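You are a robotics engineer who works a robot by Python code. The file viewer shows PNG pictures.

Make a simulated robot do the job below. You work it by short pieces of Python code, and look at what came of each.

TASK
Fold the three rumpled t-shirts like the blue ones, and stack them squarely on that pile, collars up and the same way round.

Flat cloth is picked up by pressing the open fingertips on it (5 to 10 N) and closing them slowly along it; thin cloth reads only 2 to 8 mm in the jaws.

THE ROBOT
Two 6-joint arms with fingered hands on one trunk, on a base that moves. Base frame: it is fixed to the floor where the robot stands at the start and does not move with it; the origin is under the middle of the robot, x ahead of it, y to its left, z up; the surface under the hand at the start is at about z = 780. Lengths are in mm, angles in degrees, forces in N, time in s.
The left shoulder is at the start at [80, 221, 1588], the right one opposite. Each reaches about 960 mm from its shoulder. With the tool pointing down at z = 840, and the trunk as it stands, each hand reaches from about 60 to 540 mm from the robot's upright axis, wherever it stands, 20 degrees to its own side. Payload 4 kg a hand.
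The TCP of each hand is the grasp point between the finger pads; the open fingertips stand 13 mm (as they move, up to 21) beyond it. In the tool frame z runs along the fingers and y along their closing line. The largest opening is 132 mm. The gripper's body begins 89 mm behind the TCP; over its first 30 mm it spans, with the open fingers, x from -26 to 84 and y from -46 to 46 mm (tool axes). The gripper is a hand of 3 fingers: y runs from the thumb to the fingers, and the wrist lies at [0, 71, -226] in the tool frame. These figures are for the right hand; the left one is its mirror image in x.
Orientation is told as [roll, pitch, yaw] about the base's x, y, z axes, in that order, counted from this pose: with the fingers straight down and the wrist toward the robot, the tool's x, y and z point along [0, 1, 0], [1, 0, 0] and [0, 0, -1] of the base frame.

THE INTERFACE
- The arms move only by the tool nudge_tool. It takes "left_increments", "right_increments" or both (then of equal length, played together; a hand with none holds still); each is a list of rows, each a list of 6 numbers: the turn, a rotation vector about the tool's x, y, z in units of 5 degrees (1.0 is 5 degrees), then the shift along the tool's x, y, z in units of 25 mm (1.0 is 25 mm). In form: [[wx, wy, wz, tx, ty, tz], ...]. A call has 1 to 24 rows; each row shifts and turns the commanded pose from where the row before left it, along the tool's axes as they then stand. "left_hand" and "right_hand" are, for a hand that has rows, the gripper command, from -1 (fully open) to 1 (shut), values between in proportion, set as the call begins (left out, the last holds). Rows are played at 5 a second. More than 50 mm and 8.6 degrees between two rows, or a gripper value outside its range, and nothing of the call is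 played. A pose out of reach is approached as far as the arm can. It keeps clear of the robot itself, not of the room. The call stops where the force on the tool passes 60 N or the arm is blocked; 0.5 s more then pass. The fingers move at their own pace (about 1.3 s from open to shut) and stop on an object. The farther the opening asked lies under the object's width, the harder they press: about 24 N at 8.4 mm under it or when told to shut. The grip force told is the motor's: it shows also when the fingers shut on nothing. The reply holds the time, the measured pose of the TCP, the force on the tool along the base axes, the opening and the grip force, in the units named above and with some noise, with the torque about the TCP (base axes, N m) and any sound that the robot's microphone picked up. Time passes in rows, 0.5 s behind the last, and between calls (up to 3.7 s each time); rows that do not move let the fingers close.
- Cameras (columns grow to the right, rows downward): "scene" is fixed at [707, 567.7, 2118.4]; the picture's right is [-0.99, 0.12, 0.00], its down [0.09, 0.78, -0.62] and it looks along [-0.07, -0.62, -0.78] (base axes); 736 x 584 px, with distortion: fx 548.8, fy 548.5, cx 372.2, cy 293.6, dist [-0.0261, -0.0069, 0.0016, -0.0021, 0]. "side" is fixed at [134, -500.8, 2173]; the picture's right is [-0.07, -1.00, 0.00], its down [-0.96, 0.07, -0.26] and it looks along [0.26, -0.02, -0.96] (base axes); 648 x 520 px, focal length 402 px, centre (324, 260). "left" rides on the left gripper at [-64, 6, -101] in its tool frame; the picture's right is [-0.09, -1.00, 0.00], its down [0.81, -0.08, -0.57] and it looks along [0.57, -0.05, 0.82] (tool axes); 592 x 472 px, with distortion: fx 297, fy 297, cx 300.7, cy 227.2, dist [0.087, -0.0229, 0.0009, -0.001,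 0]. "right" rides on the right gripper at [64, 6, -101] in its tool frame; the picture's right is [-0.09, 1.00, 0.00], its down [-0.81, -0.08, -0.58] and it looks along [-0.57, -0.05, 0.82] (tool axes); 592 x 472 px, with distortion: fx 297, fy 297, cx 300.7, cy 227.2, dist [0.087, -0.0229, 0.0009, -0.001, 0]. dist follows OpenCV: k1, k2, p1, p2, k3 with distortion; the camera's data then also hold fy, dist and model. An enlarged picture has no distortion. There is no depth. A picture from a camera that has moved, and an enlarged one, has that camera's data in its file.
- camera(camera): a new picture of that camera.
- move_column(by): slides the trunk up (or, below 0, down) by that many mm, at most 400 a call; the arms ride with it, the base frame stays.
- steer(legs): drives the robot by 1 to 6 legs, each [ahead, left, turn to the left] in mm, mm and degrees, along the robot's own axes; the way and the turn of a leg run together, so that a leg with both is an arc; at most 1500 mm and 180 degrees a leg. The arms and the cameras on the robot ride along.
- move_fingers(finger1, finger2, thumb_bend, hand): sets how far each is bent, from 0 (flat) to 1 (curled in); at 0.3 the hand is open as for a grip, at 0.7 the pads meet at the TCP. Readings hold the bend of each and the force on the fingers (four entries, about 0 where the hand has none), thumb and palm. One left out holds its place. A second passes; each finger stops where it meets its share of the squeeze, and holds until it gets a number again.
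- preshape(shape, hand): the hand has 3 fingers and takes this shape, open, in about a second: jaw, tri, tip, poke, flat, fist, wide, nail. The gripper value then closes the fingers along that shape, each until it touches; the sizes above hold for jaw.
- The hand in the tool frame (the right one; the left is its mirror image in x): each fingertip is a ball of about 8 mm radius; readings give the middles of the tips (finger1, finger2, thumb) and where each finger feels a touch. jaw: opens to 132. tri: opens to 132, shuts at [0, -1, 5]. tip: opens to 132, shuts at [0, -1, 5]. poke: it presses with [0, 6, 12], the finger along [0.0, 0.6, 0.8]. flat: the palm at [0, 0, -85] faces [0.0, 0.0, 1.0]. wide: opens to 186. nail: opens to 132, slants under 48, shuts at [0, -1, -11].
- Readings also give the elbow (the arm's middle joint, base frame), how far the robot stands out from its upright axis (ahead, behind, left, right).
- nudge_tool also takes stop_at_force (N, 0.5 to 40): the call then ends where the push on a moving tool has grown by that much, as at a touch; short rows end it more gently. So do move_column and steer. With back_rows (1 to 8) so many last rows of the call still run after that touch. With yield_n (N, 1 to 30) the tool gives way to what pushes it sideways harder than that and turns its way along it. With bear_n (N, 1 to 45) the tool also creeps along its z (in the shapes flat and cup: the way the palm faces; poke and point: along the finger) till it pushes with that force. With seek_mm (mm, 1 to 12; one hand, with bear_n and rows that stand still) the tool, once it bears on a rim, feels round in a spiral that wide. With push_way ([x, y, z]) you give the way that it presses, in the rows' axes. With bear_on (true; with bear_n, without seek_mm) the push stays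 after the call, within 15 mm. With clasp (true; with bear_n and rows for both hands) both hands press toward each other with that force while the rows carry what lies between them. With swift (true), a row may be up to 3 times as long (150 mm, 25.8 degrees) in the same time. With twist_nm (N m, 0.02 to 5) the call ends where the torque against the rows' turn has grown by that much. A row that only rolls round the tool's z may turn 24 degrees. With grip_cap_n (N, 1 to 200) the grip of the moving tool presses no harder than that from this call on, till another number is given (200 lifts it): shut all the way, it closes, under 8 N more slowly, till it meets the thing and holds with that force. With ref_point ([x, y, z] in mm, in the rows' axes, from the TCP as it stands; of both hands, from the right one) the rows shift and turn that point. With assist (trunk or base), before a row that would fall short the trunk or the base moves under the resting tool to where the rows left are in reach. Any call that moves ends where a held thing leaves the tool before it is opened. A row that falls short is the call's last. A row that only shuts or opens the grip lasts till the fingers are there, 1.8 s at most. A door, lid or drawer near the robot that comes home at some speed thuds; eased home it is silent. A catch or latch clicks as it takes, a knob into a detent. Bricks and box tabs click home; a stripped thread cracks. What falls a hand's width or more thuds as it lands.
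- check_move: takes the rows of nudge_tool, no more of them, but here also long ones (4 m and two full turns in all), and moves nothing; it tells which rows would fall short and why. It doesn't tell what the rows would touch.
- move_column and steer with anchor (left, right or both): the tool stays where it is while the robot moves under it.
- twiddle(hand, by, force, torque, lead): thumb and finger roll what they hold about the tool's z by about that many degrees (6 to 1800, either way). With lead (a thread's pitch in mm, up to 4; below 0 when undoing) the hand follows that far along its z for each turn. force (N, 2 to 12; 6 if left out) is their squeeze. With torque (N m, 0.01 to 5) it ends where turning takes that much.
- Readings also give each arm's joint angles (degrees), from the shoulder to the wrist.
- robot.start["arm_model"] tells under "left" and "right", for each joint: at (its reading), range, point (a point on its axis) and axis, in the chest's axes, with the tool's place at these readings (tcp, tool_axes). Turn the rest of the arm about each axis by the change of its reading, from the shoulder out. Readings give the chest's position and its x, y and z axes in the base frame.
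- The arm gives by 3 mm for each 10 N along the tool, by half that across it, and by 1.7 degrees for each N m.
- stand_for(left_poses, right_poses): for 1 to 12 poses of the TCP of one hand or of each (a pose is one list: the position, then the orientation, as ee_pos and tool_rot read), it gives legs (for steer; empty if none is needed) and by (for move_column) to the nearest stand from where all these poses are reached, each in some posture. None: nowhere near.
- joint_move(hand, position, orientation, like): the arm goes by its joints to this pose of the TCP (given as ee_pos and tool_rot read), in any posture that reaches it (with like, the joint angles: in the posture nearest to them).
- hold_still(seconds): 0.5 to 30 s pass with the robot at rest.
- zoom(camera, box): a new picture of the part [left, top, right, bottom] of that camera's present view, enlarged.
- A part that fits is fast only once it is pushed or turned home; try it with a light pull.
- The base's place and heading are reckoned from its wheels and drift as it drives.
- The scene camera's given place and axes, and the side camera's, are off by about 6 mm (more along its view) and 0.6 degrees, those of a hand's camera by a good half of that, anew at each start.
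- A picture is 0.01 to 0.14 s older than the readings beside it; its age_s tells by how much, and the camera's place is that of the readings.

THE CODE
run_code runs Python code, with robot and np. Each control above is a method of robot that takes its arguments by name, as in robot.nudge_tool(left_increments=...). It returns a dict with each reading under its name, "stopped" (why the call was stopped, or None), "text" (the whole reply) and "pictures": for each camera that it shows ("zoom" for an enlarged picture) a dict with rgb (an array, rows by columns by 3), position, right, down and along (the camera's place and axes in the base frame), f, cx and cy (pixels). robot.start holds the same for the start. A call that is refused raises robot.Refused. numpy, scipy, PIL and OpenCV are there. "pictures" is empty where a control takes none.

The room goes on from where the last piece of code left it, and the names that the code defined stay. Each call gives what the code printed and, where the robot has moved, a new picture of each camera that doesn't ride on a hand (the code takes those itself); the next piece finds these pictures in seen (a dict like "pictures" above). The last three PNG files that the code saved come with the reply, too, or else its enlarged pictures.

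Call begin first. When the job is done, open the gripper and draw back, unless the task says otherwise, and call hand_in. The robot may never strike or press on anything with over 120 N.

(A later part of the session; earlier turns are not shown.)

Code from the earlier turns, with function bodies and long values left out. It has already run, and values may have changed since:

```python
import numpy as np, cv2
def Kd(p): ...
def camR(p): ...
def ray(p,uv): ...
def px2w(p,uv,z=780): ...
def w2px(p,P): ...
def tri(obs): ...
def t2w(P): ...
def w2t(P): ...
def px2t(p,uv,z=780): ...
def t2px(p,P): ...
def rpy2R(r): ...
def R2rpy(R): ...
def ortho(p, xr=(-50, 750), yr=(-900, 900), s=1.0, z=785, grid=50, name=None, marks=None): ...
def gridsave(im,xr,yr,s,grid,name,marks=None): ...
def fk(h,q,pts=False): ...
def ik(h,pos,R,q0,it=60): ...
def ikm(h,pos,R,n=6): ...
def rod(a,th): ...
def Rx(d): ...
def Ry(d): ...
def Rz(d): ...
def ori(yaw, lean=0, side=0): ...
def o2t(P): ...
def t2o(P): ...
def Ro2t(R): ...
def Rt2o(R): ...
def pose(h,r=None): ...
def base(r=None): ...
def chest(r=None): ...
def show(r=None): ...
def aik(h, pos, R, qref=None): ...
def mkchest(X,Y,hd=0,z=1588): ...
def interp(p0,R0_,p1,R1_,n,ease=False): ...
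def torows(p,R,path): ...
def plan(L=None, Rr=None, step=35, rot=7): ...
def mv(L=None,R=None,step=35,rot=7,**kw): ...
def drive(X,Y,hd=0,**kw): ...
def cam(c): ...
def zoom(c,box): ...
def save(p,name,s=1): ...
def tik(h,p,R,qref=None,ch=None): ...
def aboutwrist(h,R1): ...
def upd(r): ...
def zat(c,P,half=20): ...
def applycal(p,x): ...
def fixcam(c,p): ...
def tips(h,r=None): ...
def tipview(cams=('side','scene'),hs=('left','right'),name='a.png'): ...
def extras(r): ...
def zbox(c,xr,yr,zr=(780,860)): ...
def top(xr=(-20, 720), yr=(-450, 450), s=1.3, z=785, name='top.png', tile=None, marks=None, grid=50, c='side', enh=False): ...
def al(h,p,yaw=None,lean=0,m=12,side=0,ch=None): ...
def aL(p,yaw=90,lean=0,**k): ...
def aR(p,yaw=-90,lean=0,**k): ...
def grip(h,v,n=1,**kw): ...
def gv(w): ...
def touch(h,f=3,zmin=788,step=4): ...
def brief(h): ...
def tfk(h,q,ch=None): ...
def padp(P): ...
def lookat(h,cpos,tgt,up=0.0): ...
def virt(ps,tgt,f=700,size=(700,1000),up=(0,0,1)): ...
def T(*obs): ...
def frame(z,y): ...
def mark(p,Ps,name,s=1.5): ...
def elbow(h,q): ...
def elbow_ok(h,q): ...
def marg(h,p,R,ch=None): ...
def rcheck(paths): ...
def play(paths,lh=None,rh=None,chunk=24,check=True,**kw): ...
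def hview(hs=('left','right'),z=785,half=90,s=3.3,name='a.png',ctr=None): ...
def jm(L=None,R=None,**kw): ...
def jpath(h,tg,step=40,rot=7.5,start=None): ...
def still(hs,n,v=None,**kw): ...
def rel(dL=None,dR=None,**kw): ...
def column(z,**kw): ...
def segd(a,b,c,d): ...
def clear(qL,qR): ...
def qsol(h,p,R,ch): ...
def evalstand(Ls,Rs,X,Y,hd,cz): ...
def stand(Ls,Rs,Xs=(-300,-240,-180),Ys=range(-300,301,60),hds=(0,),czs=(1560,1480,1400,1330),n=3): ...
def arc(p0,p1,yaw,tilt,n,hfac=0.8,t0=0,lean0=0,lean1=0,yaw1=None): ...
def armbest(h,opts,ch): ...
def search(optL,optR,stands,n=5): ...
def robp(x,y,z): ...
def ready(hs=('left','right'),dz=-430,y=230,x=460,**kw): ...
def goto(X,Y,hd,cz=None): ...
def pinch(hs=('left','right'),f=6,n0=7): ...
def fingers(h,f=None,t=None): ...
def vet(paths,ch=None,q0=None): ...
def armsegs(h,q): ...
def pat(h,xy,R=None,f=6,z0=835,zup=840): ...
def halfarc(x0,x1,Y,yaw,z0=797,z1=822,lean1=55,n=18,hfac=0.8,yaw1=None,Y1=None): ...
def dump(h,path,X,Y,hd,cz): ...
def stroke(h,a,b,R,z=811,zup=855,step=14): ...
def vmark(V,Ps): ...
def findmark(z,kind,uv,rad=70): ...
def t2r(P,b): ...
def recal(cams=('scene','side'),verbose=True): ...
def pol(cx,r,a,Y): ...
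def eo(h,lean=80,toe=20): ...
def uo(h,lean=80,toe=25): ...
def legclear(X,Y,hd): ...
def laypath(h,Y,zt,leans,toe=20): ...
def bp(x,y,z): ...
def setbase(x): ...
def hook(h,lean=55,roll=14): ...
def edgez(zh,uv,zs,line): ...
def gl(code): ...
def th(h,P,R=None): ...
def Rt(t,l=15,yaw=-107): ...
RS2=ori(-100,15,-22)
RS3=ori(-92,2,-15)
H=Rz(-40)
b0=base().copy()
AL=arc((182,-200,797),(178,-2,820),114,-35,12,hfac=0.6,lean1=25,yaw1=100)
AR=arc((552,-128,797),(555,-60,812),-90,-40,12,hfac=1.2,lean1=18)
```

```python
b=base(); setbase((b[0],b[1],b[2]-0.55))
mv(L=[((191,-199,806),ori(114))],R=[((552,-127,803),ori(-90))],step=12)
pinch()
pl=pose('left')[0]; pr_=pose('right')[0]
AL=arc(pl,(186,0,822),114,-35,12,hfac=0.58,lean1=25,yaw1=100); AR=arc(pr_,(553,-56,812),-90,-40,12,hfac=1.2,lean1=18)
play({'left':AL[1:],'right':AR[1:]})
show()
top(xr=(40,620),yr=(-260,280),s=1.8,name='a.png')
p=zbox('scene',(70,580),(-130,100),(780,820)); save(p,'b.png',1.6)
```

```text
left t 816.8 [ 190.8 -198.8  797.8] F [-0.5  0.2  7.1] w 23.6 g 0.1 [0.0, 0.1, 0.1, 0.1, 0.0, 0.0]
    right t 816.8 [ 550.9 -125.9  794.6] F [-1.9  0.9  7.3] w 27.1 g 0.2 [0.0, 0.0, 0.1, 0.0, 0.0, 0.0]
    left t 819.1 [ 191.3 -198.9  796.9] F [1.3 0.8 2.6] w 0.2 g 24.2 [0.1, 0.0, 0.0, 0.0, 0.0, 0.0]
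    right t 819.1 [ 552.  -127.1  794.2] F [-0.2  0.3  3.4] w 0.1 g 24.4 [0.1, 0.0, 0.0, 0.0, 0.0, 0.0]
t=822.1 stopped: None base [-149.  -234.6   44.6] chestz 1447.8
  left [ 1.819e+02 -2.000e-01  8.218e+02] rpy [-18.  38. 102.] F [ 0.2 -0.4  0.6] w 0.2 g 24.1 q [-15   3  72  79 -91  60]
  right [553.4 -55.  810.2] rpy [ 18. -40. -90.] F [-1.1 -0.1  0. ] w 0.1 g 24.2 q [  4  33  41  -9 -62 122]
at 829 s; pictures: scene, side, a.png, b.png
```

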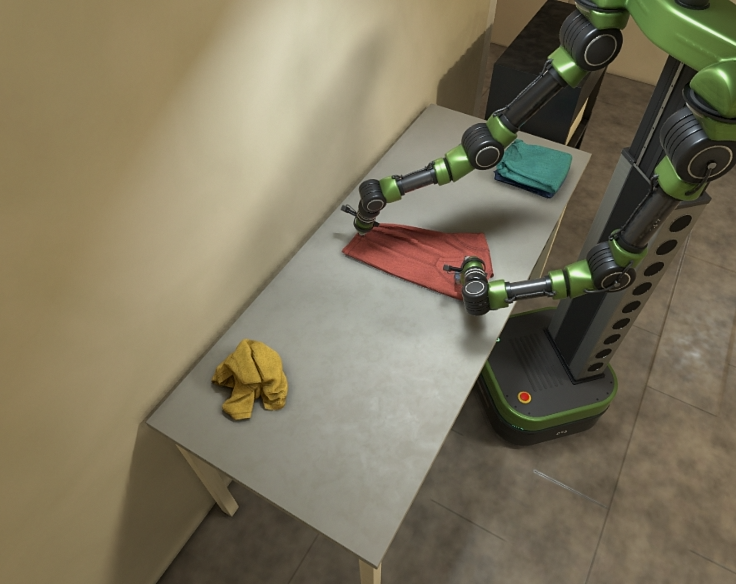

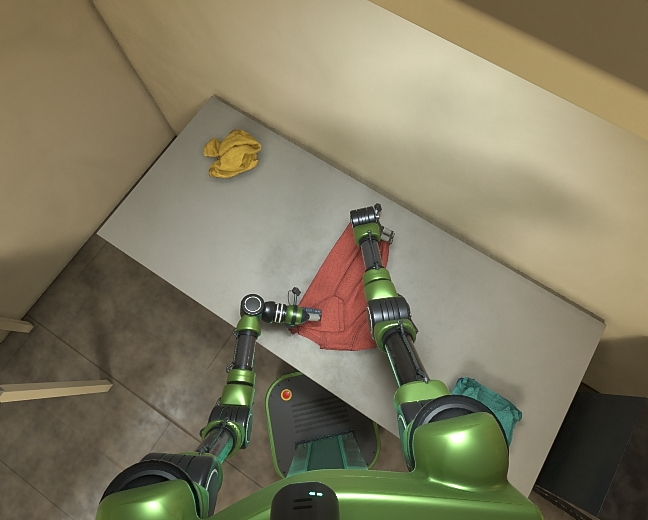

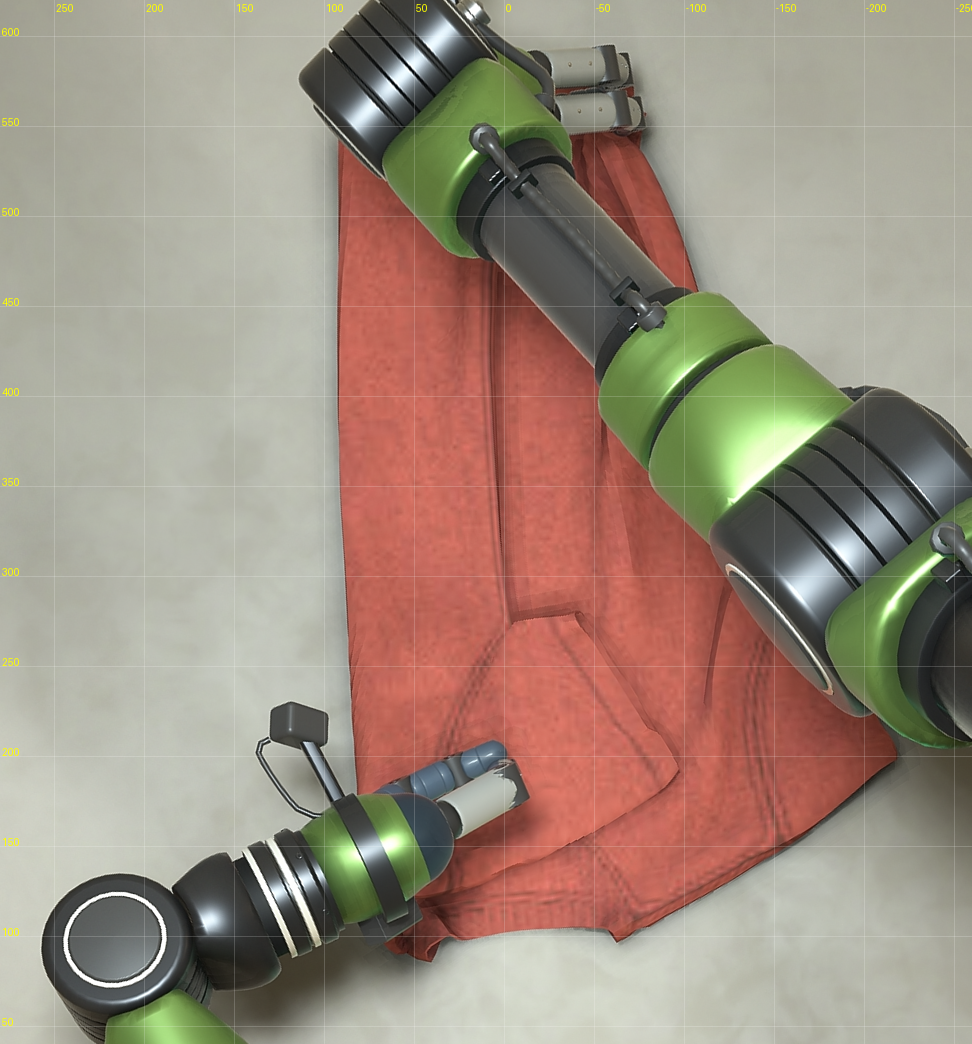

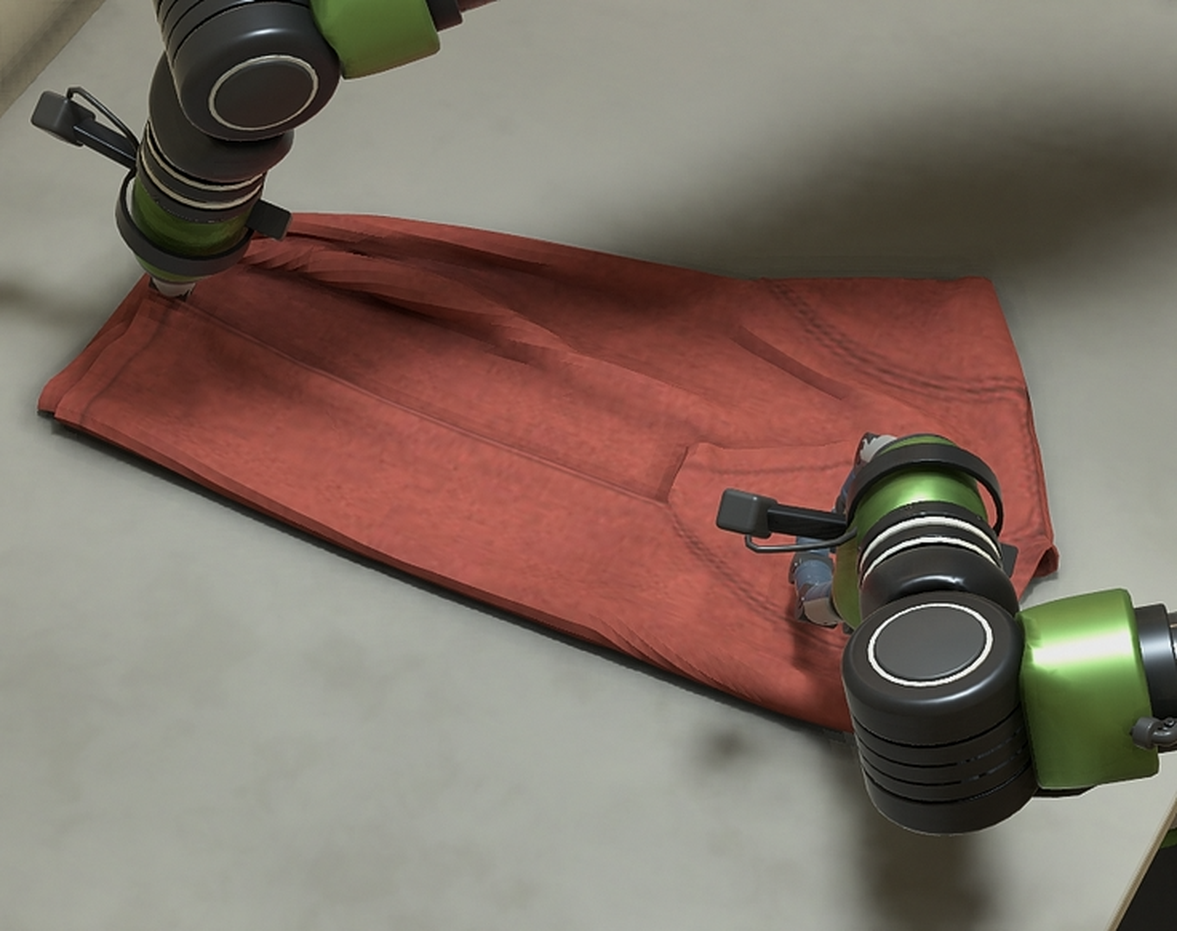

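```python
back=AR[::-1][1:]
back=[(p+np.array([2,-6,8])*(i+1)/len(back),R_) for i,(p,R_) in enumerate(back)]
mv(L=[((186,10,870),None)],lh=gv(34))
play({'right':back})
top(xr=(40,620),yr=(-260,280),s=1.8,name='a.png')
jm(L=((200,-190,850),ori(114)))
show()
hview(hs=('left',),z=792,half=70,s=4.5,name='b.png')
```

```text
t=837.1 stopped: None base [-149.  -234.6   44.6] chestz 1447.6
  left [ 199.4 -192.1  851.5] rpy [  0.  -0. 114.] F [ 0.8 -0.9  0.3] w 33.1 g 0.1 q [-59   8  88  32 -71 125]
  right [ 553.9 -134.7  803.4] rpy [ -0.   0. -90.] F [-0.6  0.1 -0.4] w 0.1 g 23.8 q [ 30  22  60  40 -75  96]
at 838 s; pictures: scene, side, a.png, b.png
```

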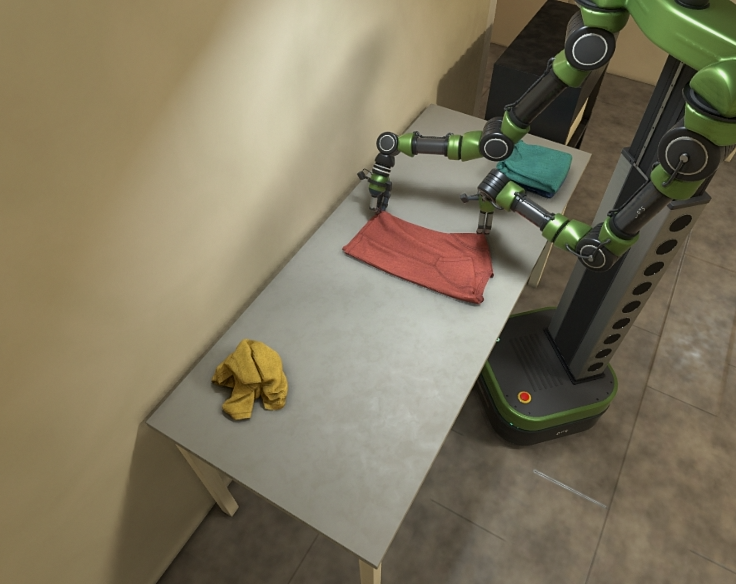

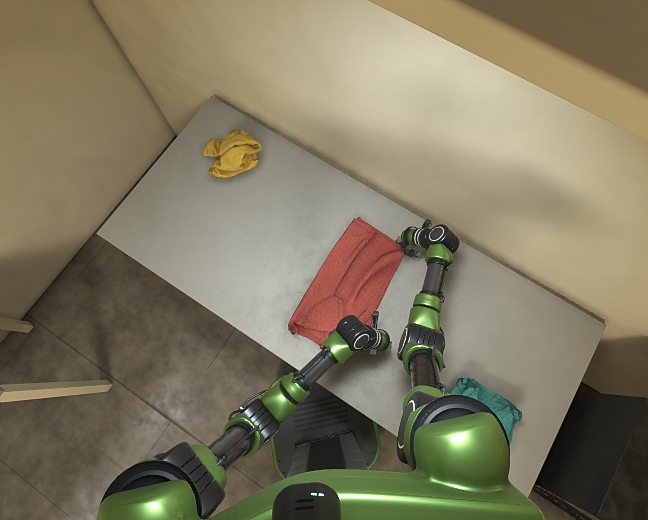

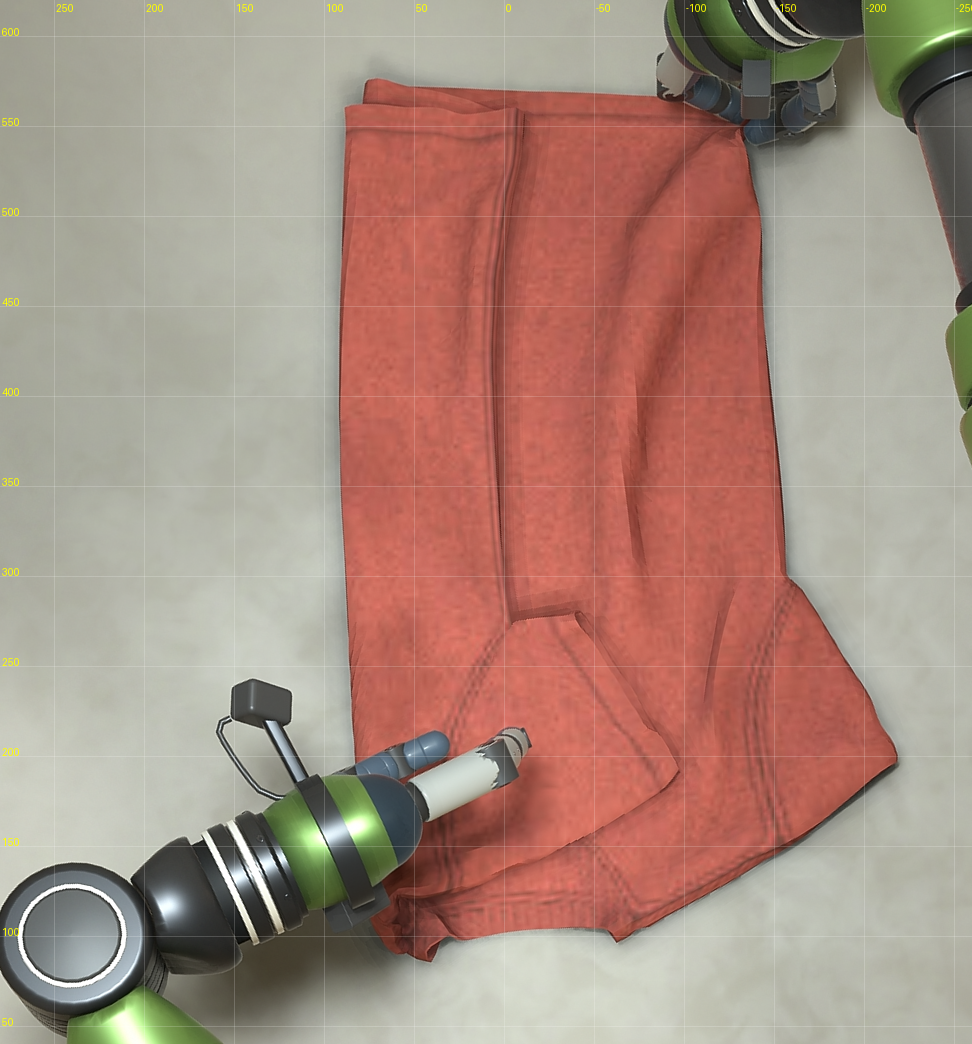

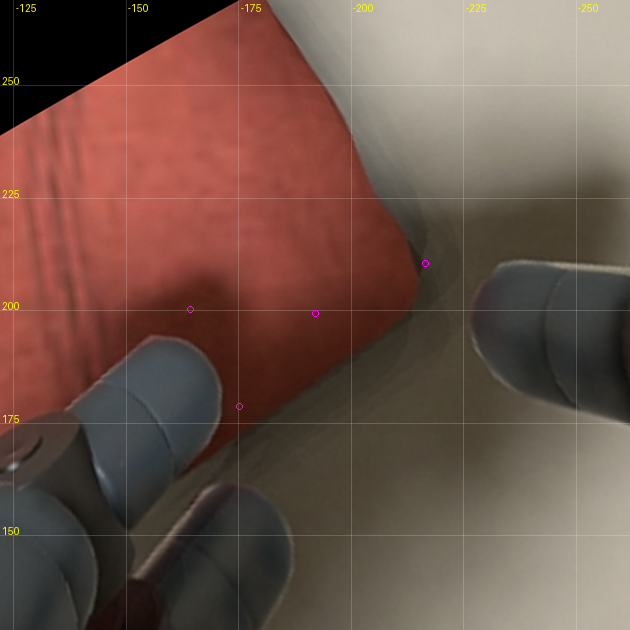

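```python
mv(L=[((201,-186,806),ori(114))],step=14)
pinch(('left',),f=7)
still(['left'],2)
mv(L=[((194,-186,822),ori(114))],R=[((555,-138,812),None)],step=10)
p=cam('left'); save(p,'b.png',1.3)
mv(L=[((180,-184,818),ori(114))],R=[((556,-140,812),None)],step=6)
show()
top(xr=(40,620),yr=(-260,280),s=1.8,name='a.png')
```

```text
left t 840.9 [ 200.8 -184.5  796.9] F [-1.7 -0.7  6.8] w 34.5 g 0.1 [0.1, 0.0, 0.0, 0.1, 0.1, 0.0]
    left t 843.0 [ 200.8 -184.4  796.6] F [-0.7  1.8  8.5] w 1.1 g 17.7 [0.0, 0.1, 0.0, 0.0, 0.0, 0.1]
t=846.3 stopped: None base [-149.  -234.6   44.6] chestz 1448.1
  left [ 179.8 -183.9  818.8] rpy [  0.  -0. 114.] F [0.4 0.  0.3] w 2.4 g 23.7 q [-59   5  86  33 -68 122]
  right [ 555.4 -139.6  812. ] rpy [ -0.   0. -90.] F [ 0.7 -0.1 -0.4] w 0.1 g 24.0 q [ 31  22  62  40 -77  97]
at 847 s; pictures: scene, side, b.png, a.png
```

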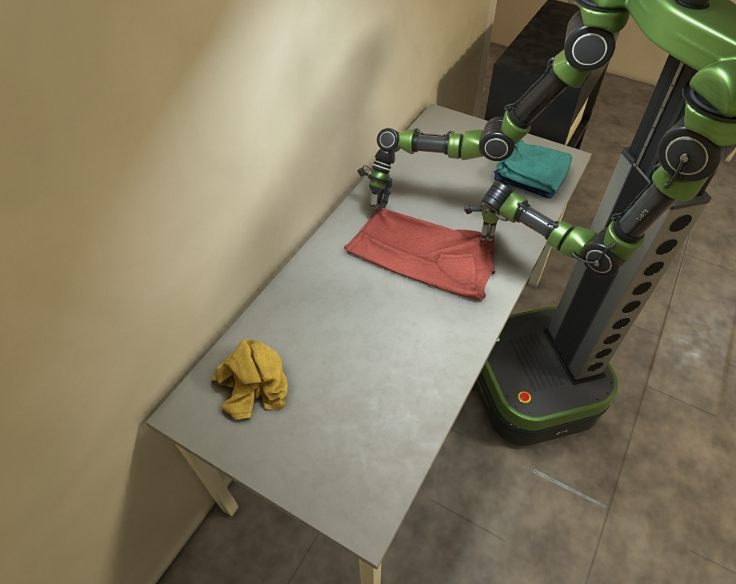

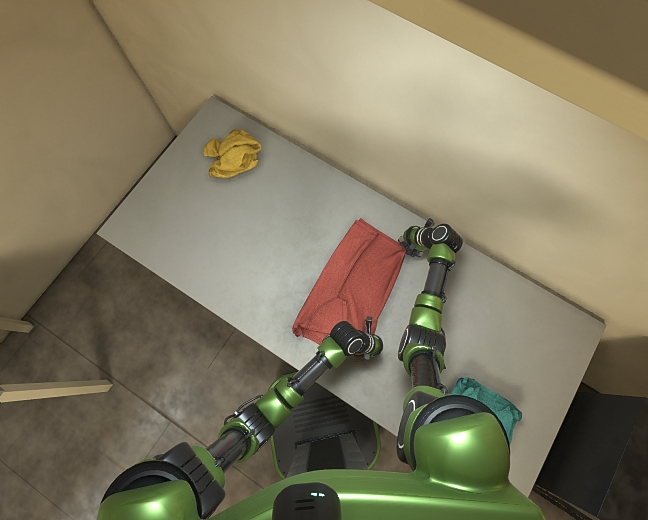

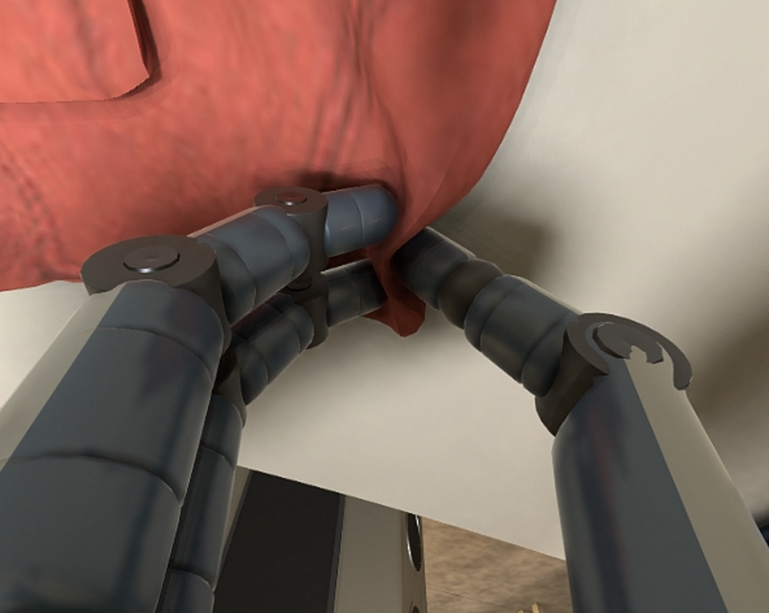

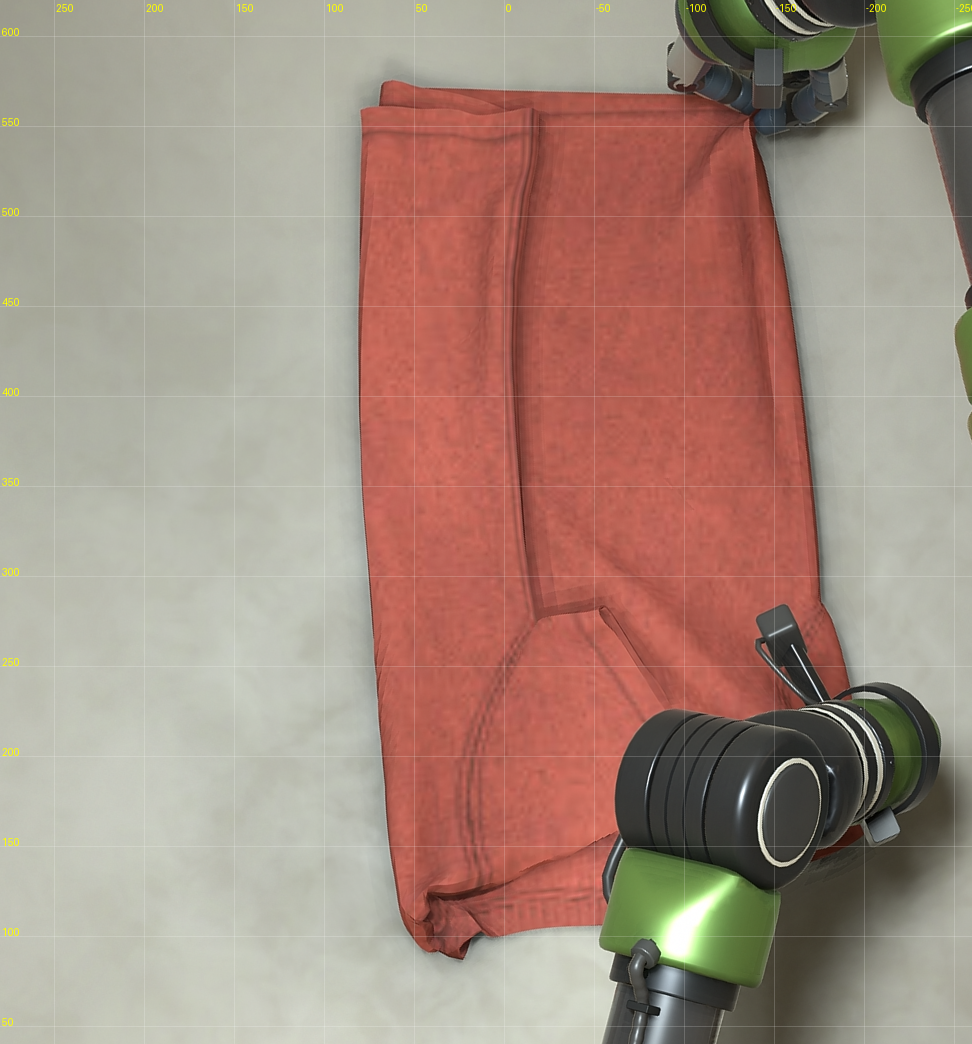

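```python
mv(L=[((173,-186,820),ori(114))],R=[((558,-142,812),None)],step=5)
pl=pose('left')[0]; pr_=pose('right')[0]
AL=arc(pl,(178,-38,824),114,-35,12,hfac=0.62,lean1=25,yaw1=100); AR=arc(pr_,(556,-64,814),-90,-40,12,hfac=0.75,lean1=18)
play({'left':AL[1:],'right':AR[1:]})
show()
top(xr=(40,620),yr=(-260,280),s=1.8,name='a.png')
p=zbox('scene',(70,580),(-130,100),(780,820)); save(p,'b.png',1.6)
```

```text
t=850.4 stopped: None base [-149.  -234.6   44.6] chestz 1447.4
  left [176.4 -38.  822.9] rpy [-18.  39. 102.] F [ 0.8 -0.2  0.9] w 2.2 g 23.9 q [-19  -1  76  81 -87  62]
  right [555.7 -63.1 814.6] rpy [ 18. -40. -90.] F [-1.1  1.   0.7] w 0.1 g 23.7 q [  5  31  44  -9 -64 121]
at 852 s; pictures: scene, side, a.png, b.png
```

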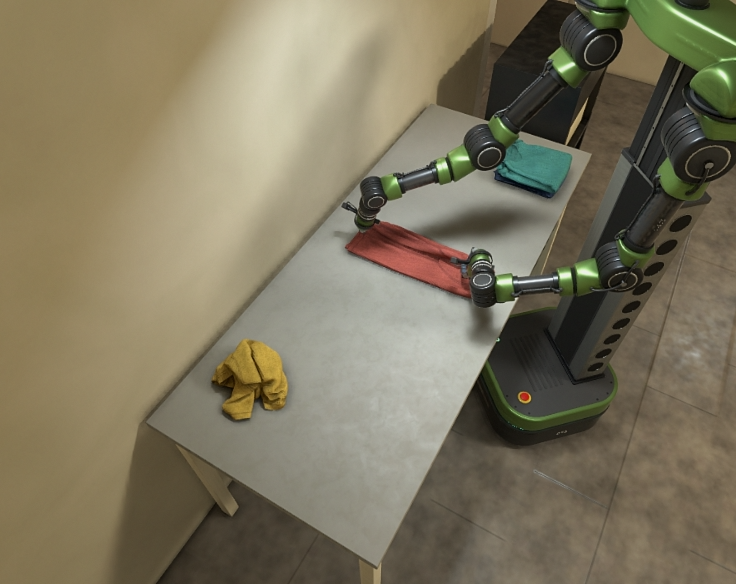

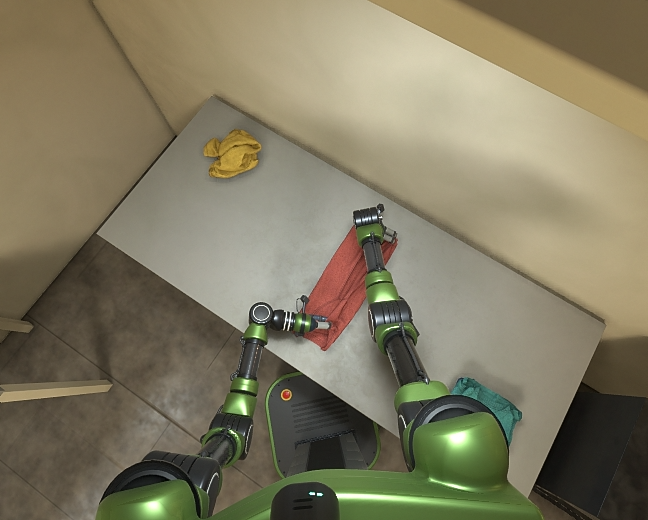

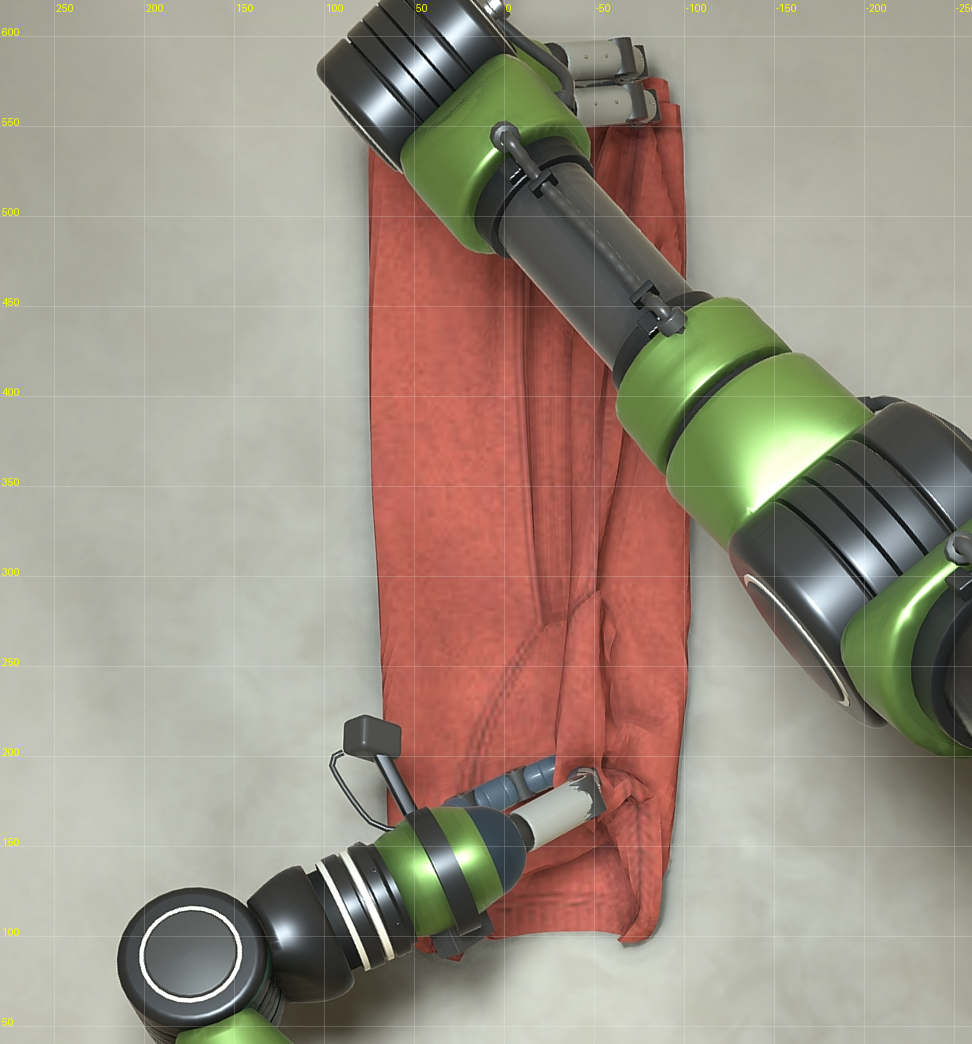

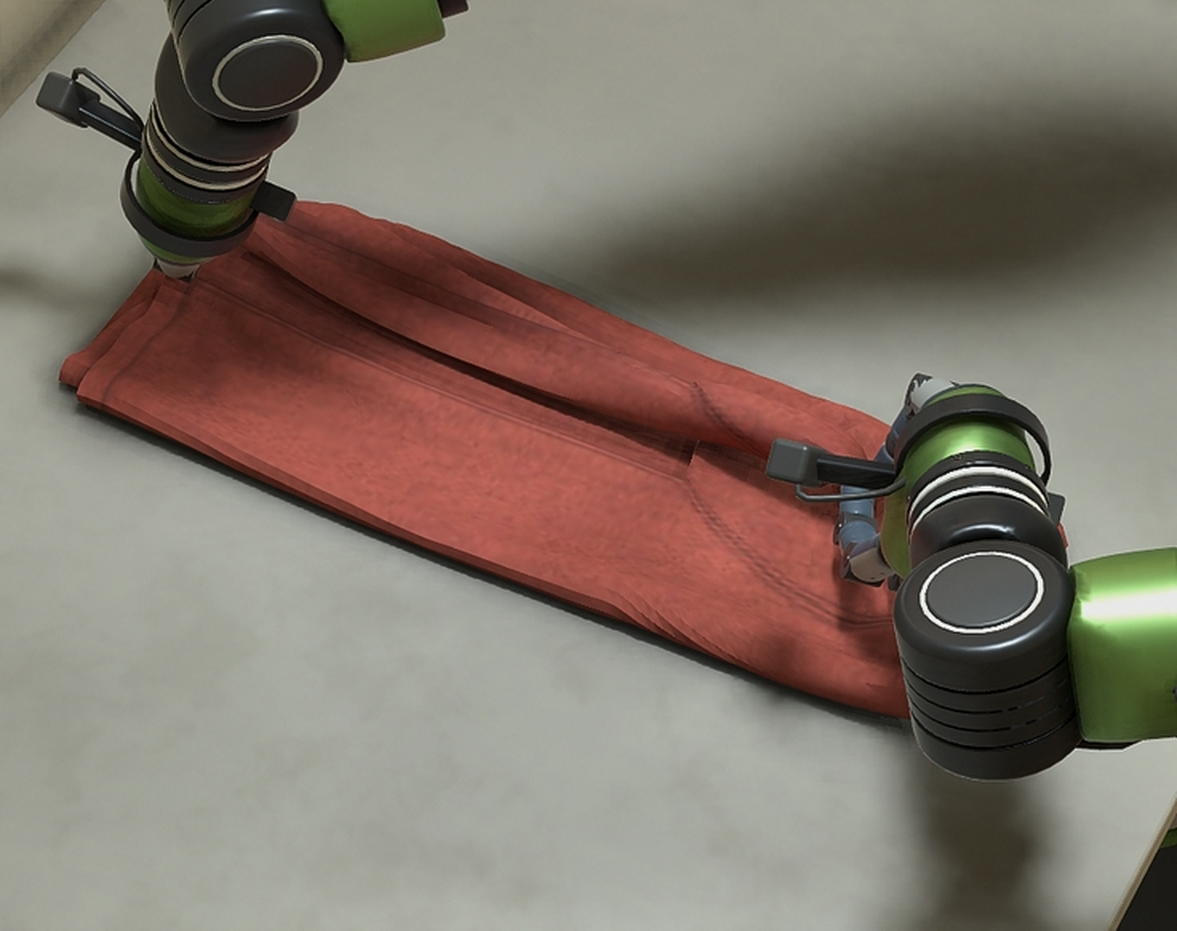

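```python
def RL_(t,l,yaw): return Rx(t)@ori(yaw,l)
mv(L=[((178,-70,875),RL_(-28,22,103)),((178,-120,885),RL_(-18,18,107)),((178,-170,858),RL_(-8,10,111)),((178,-200,822),RL_(0,3,114))],
   R=[((556,-80,835),RL_(-30,15,-90)),((556,-108,838),RL_(-20,12,-90)),((556,-132,826),RL_(-10,8,-90)),((556,-146,808),RL_(0,2,-90))],step=20)
show()
top(xr=(40,620),yr=(-260,280),s=1.8,name='a.png')
p=zbox('scene',(70,580),(-200,100),(780,820)); save(p,'b.png',1.6)
```

```text
t=855.2 stopped: None base [-149.  -234.6   44.6] chestz 1448.3
  left [ 178.8 -201.3  823.4] rpy [ -3.   2. 114.] F [ 1.1  0.4 -0.5] w 2.4 g 23.9 q [-61   3  88  32 -64 122]
  right [ 555.9 -147.8  807.2] rpy [  2.  -0. -90.] F [0.  0.5 0.6] w 0.1 g 24.0 q [ 32  20  64  40 -75  95]
at 861 s; pictures: scene, side, a.png, b.png
```

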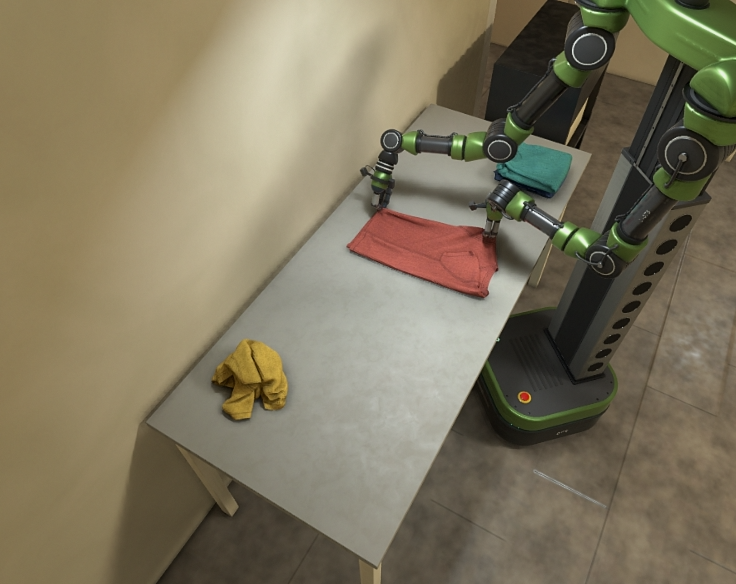

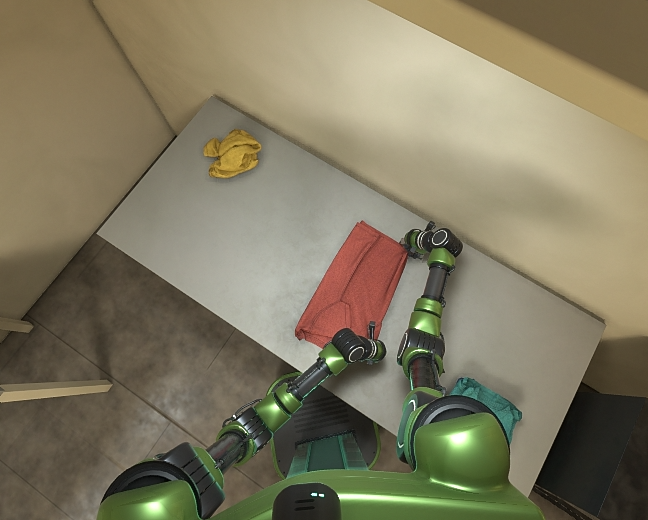

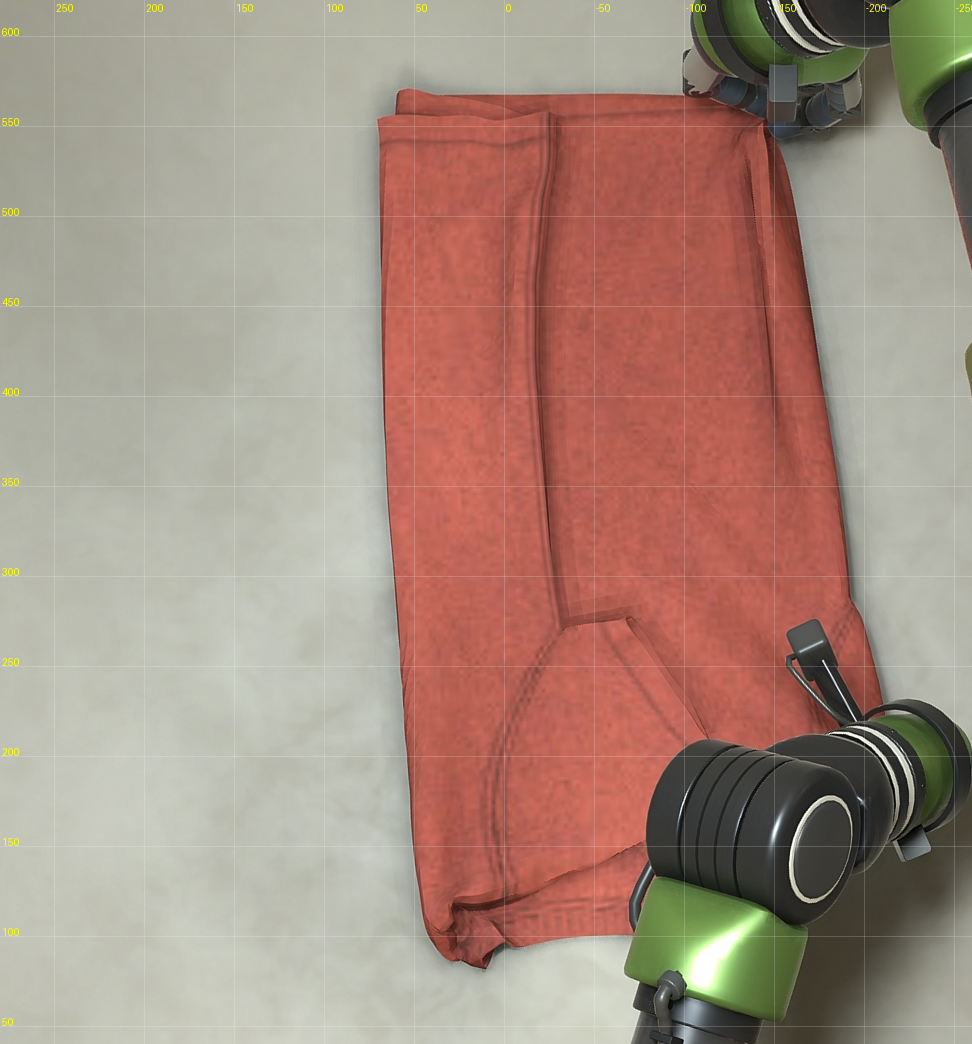

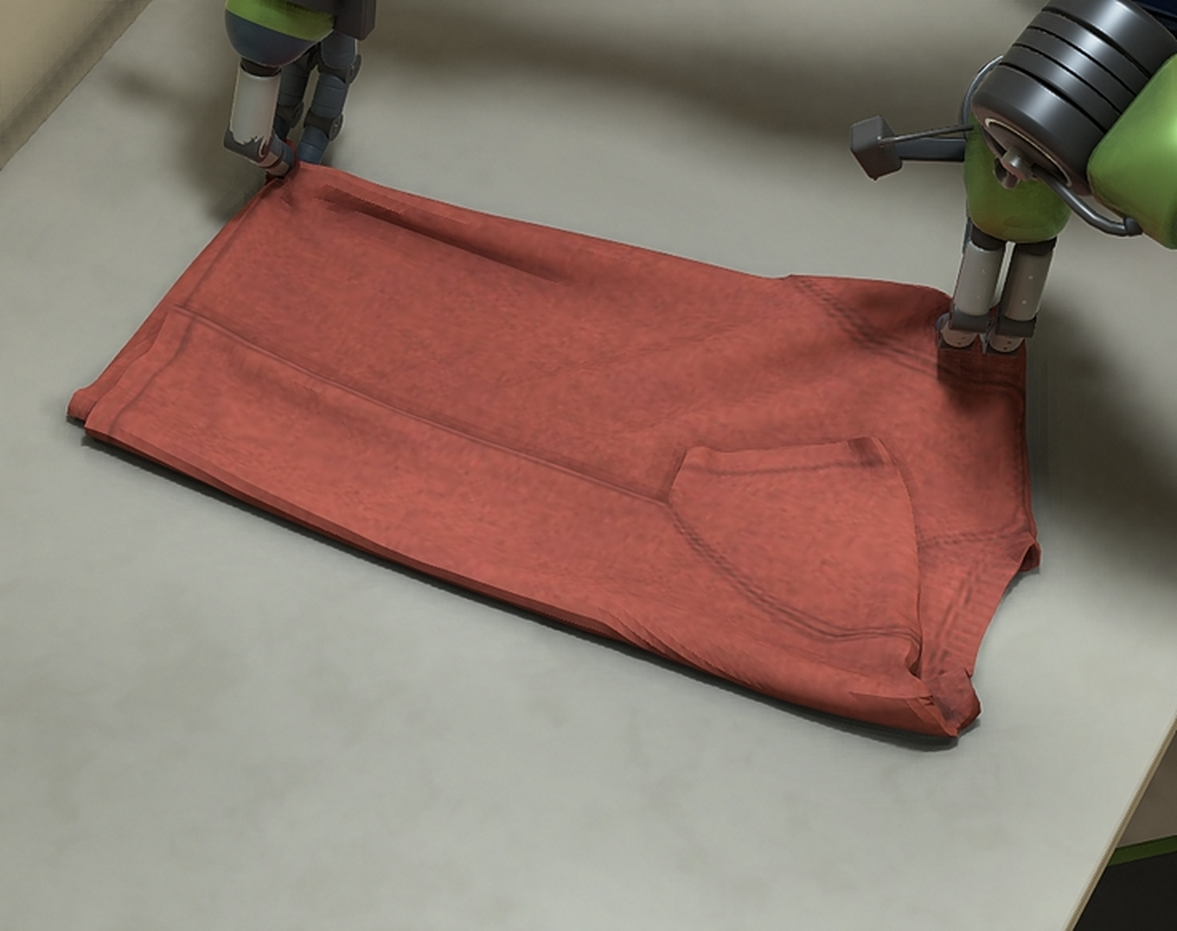

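```python
def circ(c,r,a0,a1,n,X0,X1):
    return [np.array([X0+(X1-X0)*i/n,c[0]+r*np.cos(np.radians(a0+(a1-a0)*i/n)),c[1]+r*np.sin(np.radians(a0+(a1-a0)*i/n))]) for i in range(n+1)]
n=12
pl=circ((-136,785),76,150,36,n,178,174); pr_=circ((-114,783),42,145,52,n,556,557)
AL=[(p,RL_(-42*min(1,1.4*i/n),3+20*min(1,2*i/n),114-14*i/n)) for i,p in enumerate(pl)]
AR=[(p,RL_(-44*min(1,1.4*i/n),2+16*min(1,2*i/n),-90)) for i,p in enumerate(pr_)]
print(pl[-1].round(),pr_[-1].round())
play({'left':AL[1:],'right':AR[1:]})
show()
top(xr=(40,620),yr=(-260,280),s=1.8,name='a.png')
p=zbox('scene',(70,580),(-200,100),(780,820)); save(p,'b.png',1.6)
```

```text
[174. -75. 830.] [557. -88. 816.]
t=865.8 stopped: None base [-149.  -234.6   44.6] chestz 1447.4
  left [173.6 -73.  829.3] rpy [-14.  45. 103.] F [ 0.1  0.4 -0.2] w 2.2 g 23.8 q [-23  -1  74  87 -87  63]
  right [556.7 -85.7 815.4] rpy [ 18. -44. -90.] F [-1.3  0.6  0.5] w 0.1 g 23.6 q [  6  30  45 -11 -66 121]
at 866 s; pictures: scene, side, a.png, b.png
```

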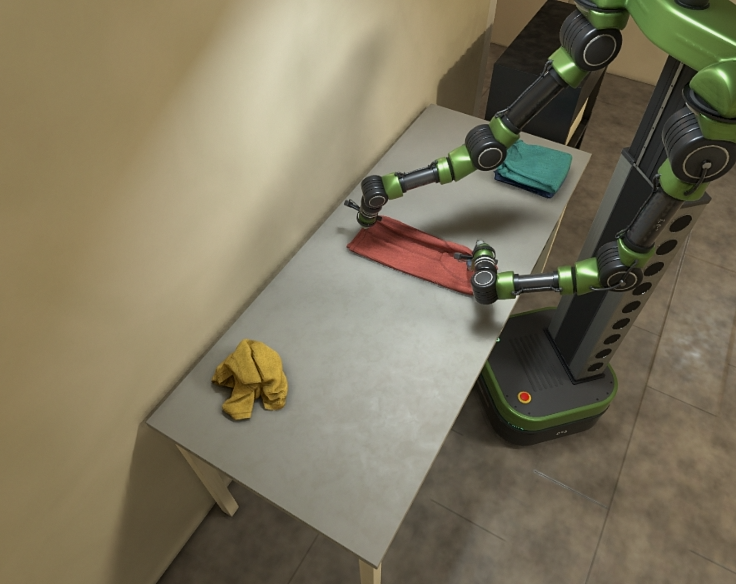

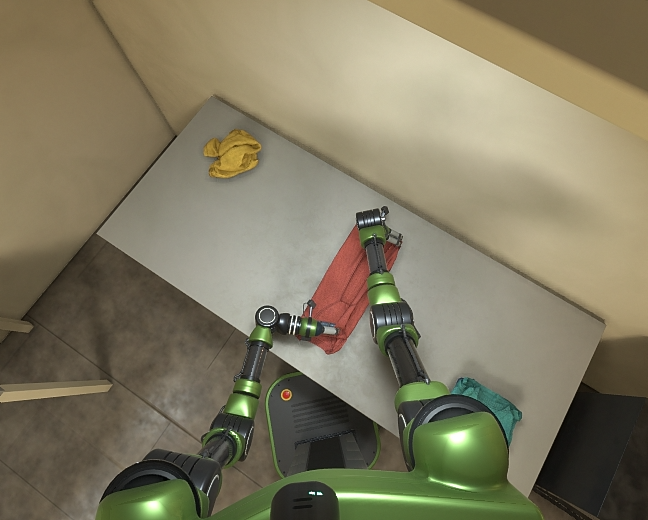

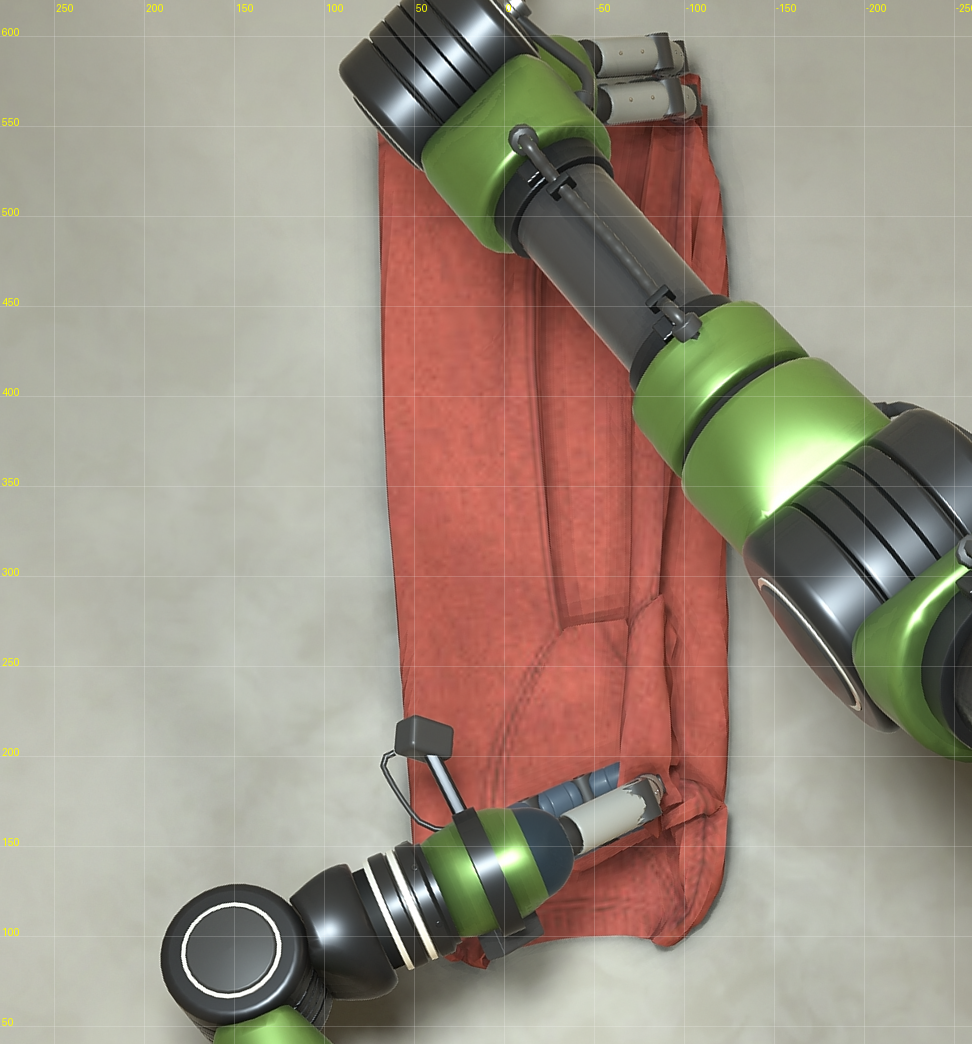

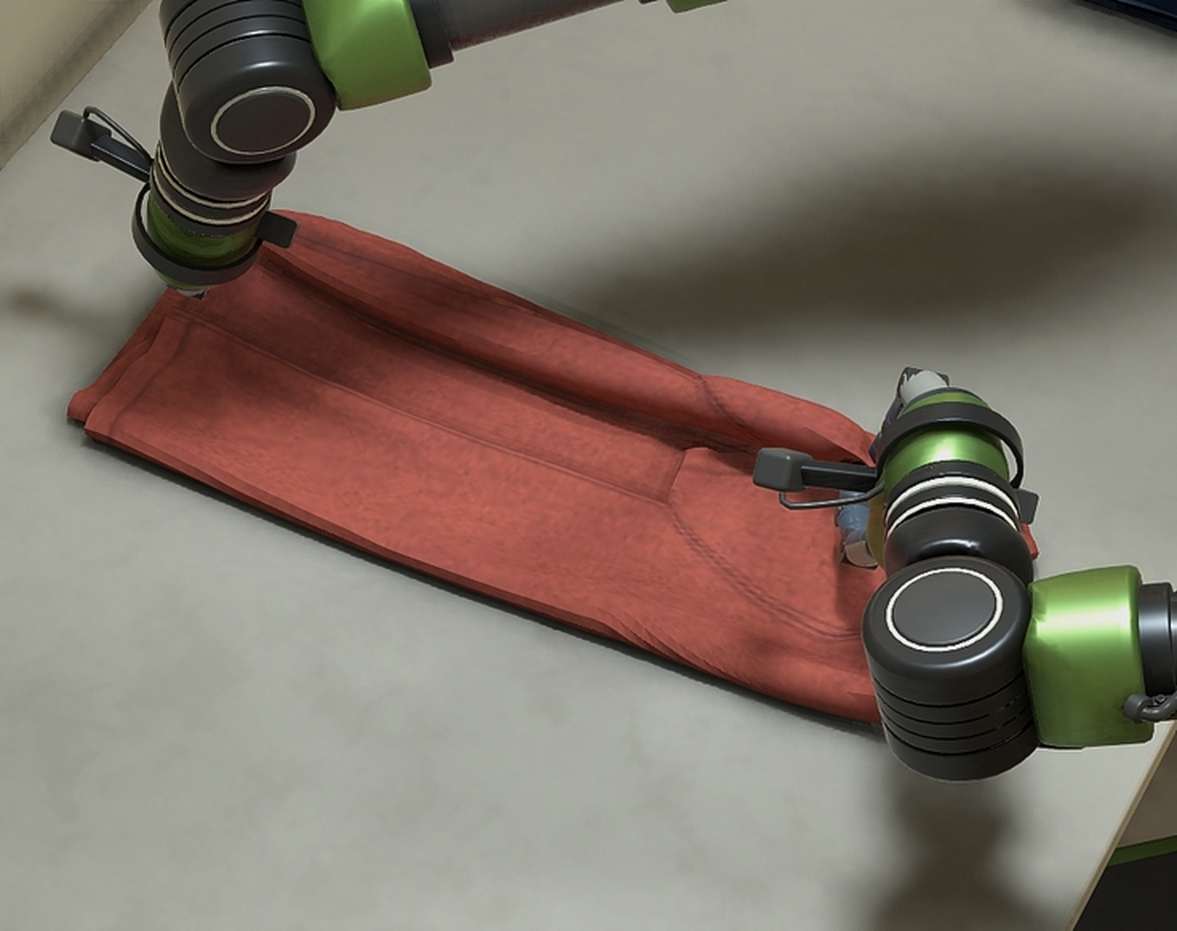

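```python
n=8
o=circ((-136,785),74,36,148,n,174,171)
play({'left':[(p,RL_(-42+36*i/n,23-15*i/n,100+12*i/n)) for i,p in enumerate(o)][1:]})
o=circ((-141,785),66,146,40,n,170,167)
play({'left':[(p,RL_(-6-38*min(1,1.4*i/n),8+15*i/n,112-12*i/n)) for i,p in enumerate(o)][1:]})
show()
top(xr=(40,620),yr=(-260,280),s=1.8,name='a.png')
```

```text
t=870.7 stopped: None base [-149.  -234.6   44.6] chestz 1448.3
  left [164.9 -90.2 829.4] rpy [-13.  47. 104.] F [ 0.3 -0.  -0.3] w 1.8 g 24.2 q [-24  -2  74  89 -86  63]
  right [556.1 -87.4 815.7] rpy [ 18. -44. -90.] F [-0.2  0.3 -0.7] w 0.1 g 24.1 q [  6  30  45 -11 -66 121]
at 871 s; pictures: scene, side, a.png
```

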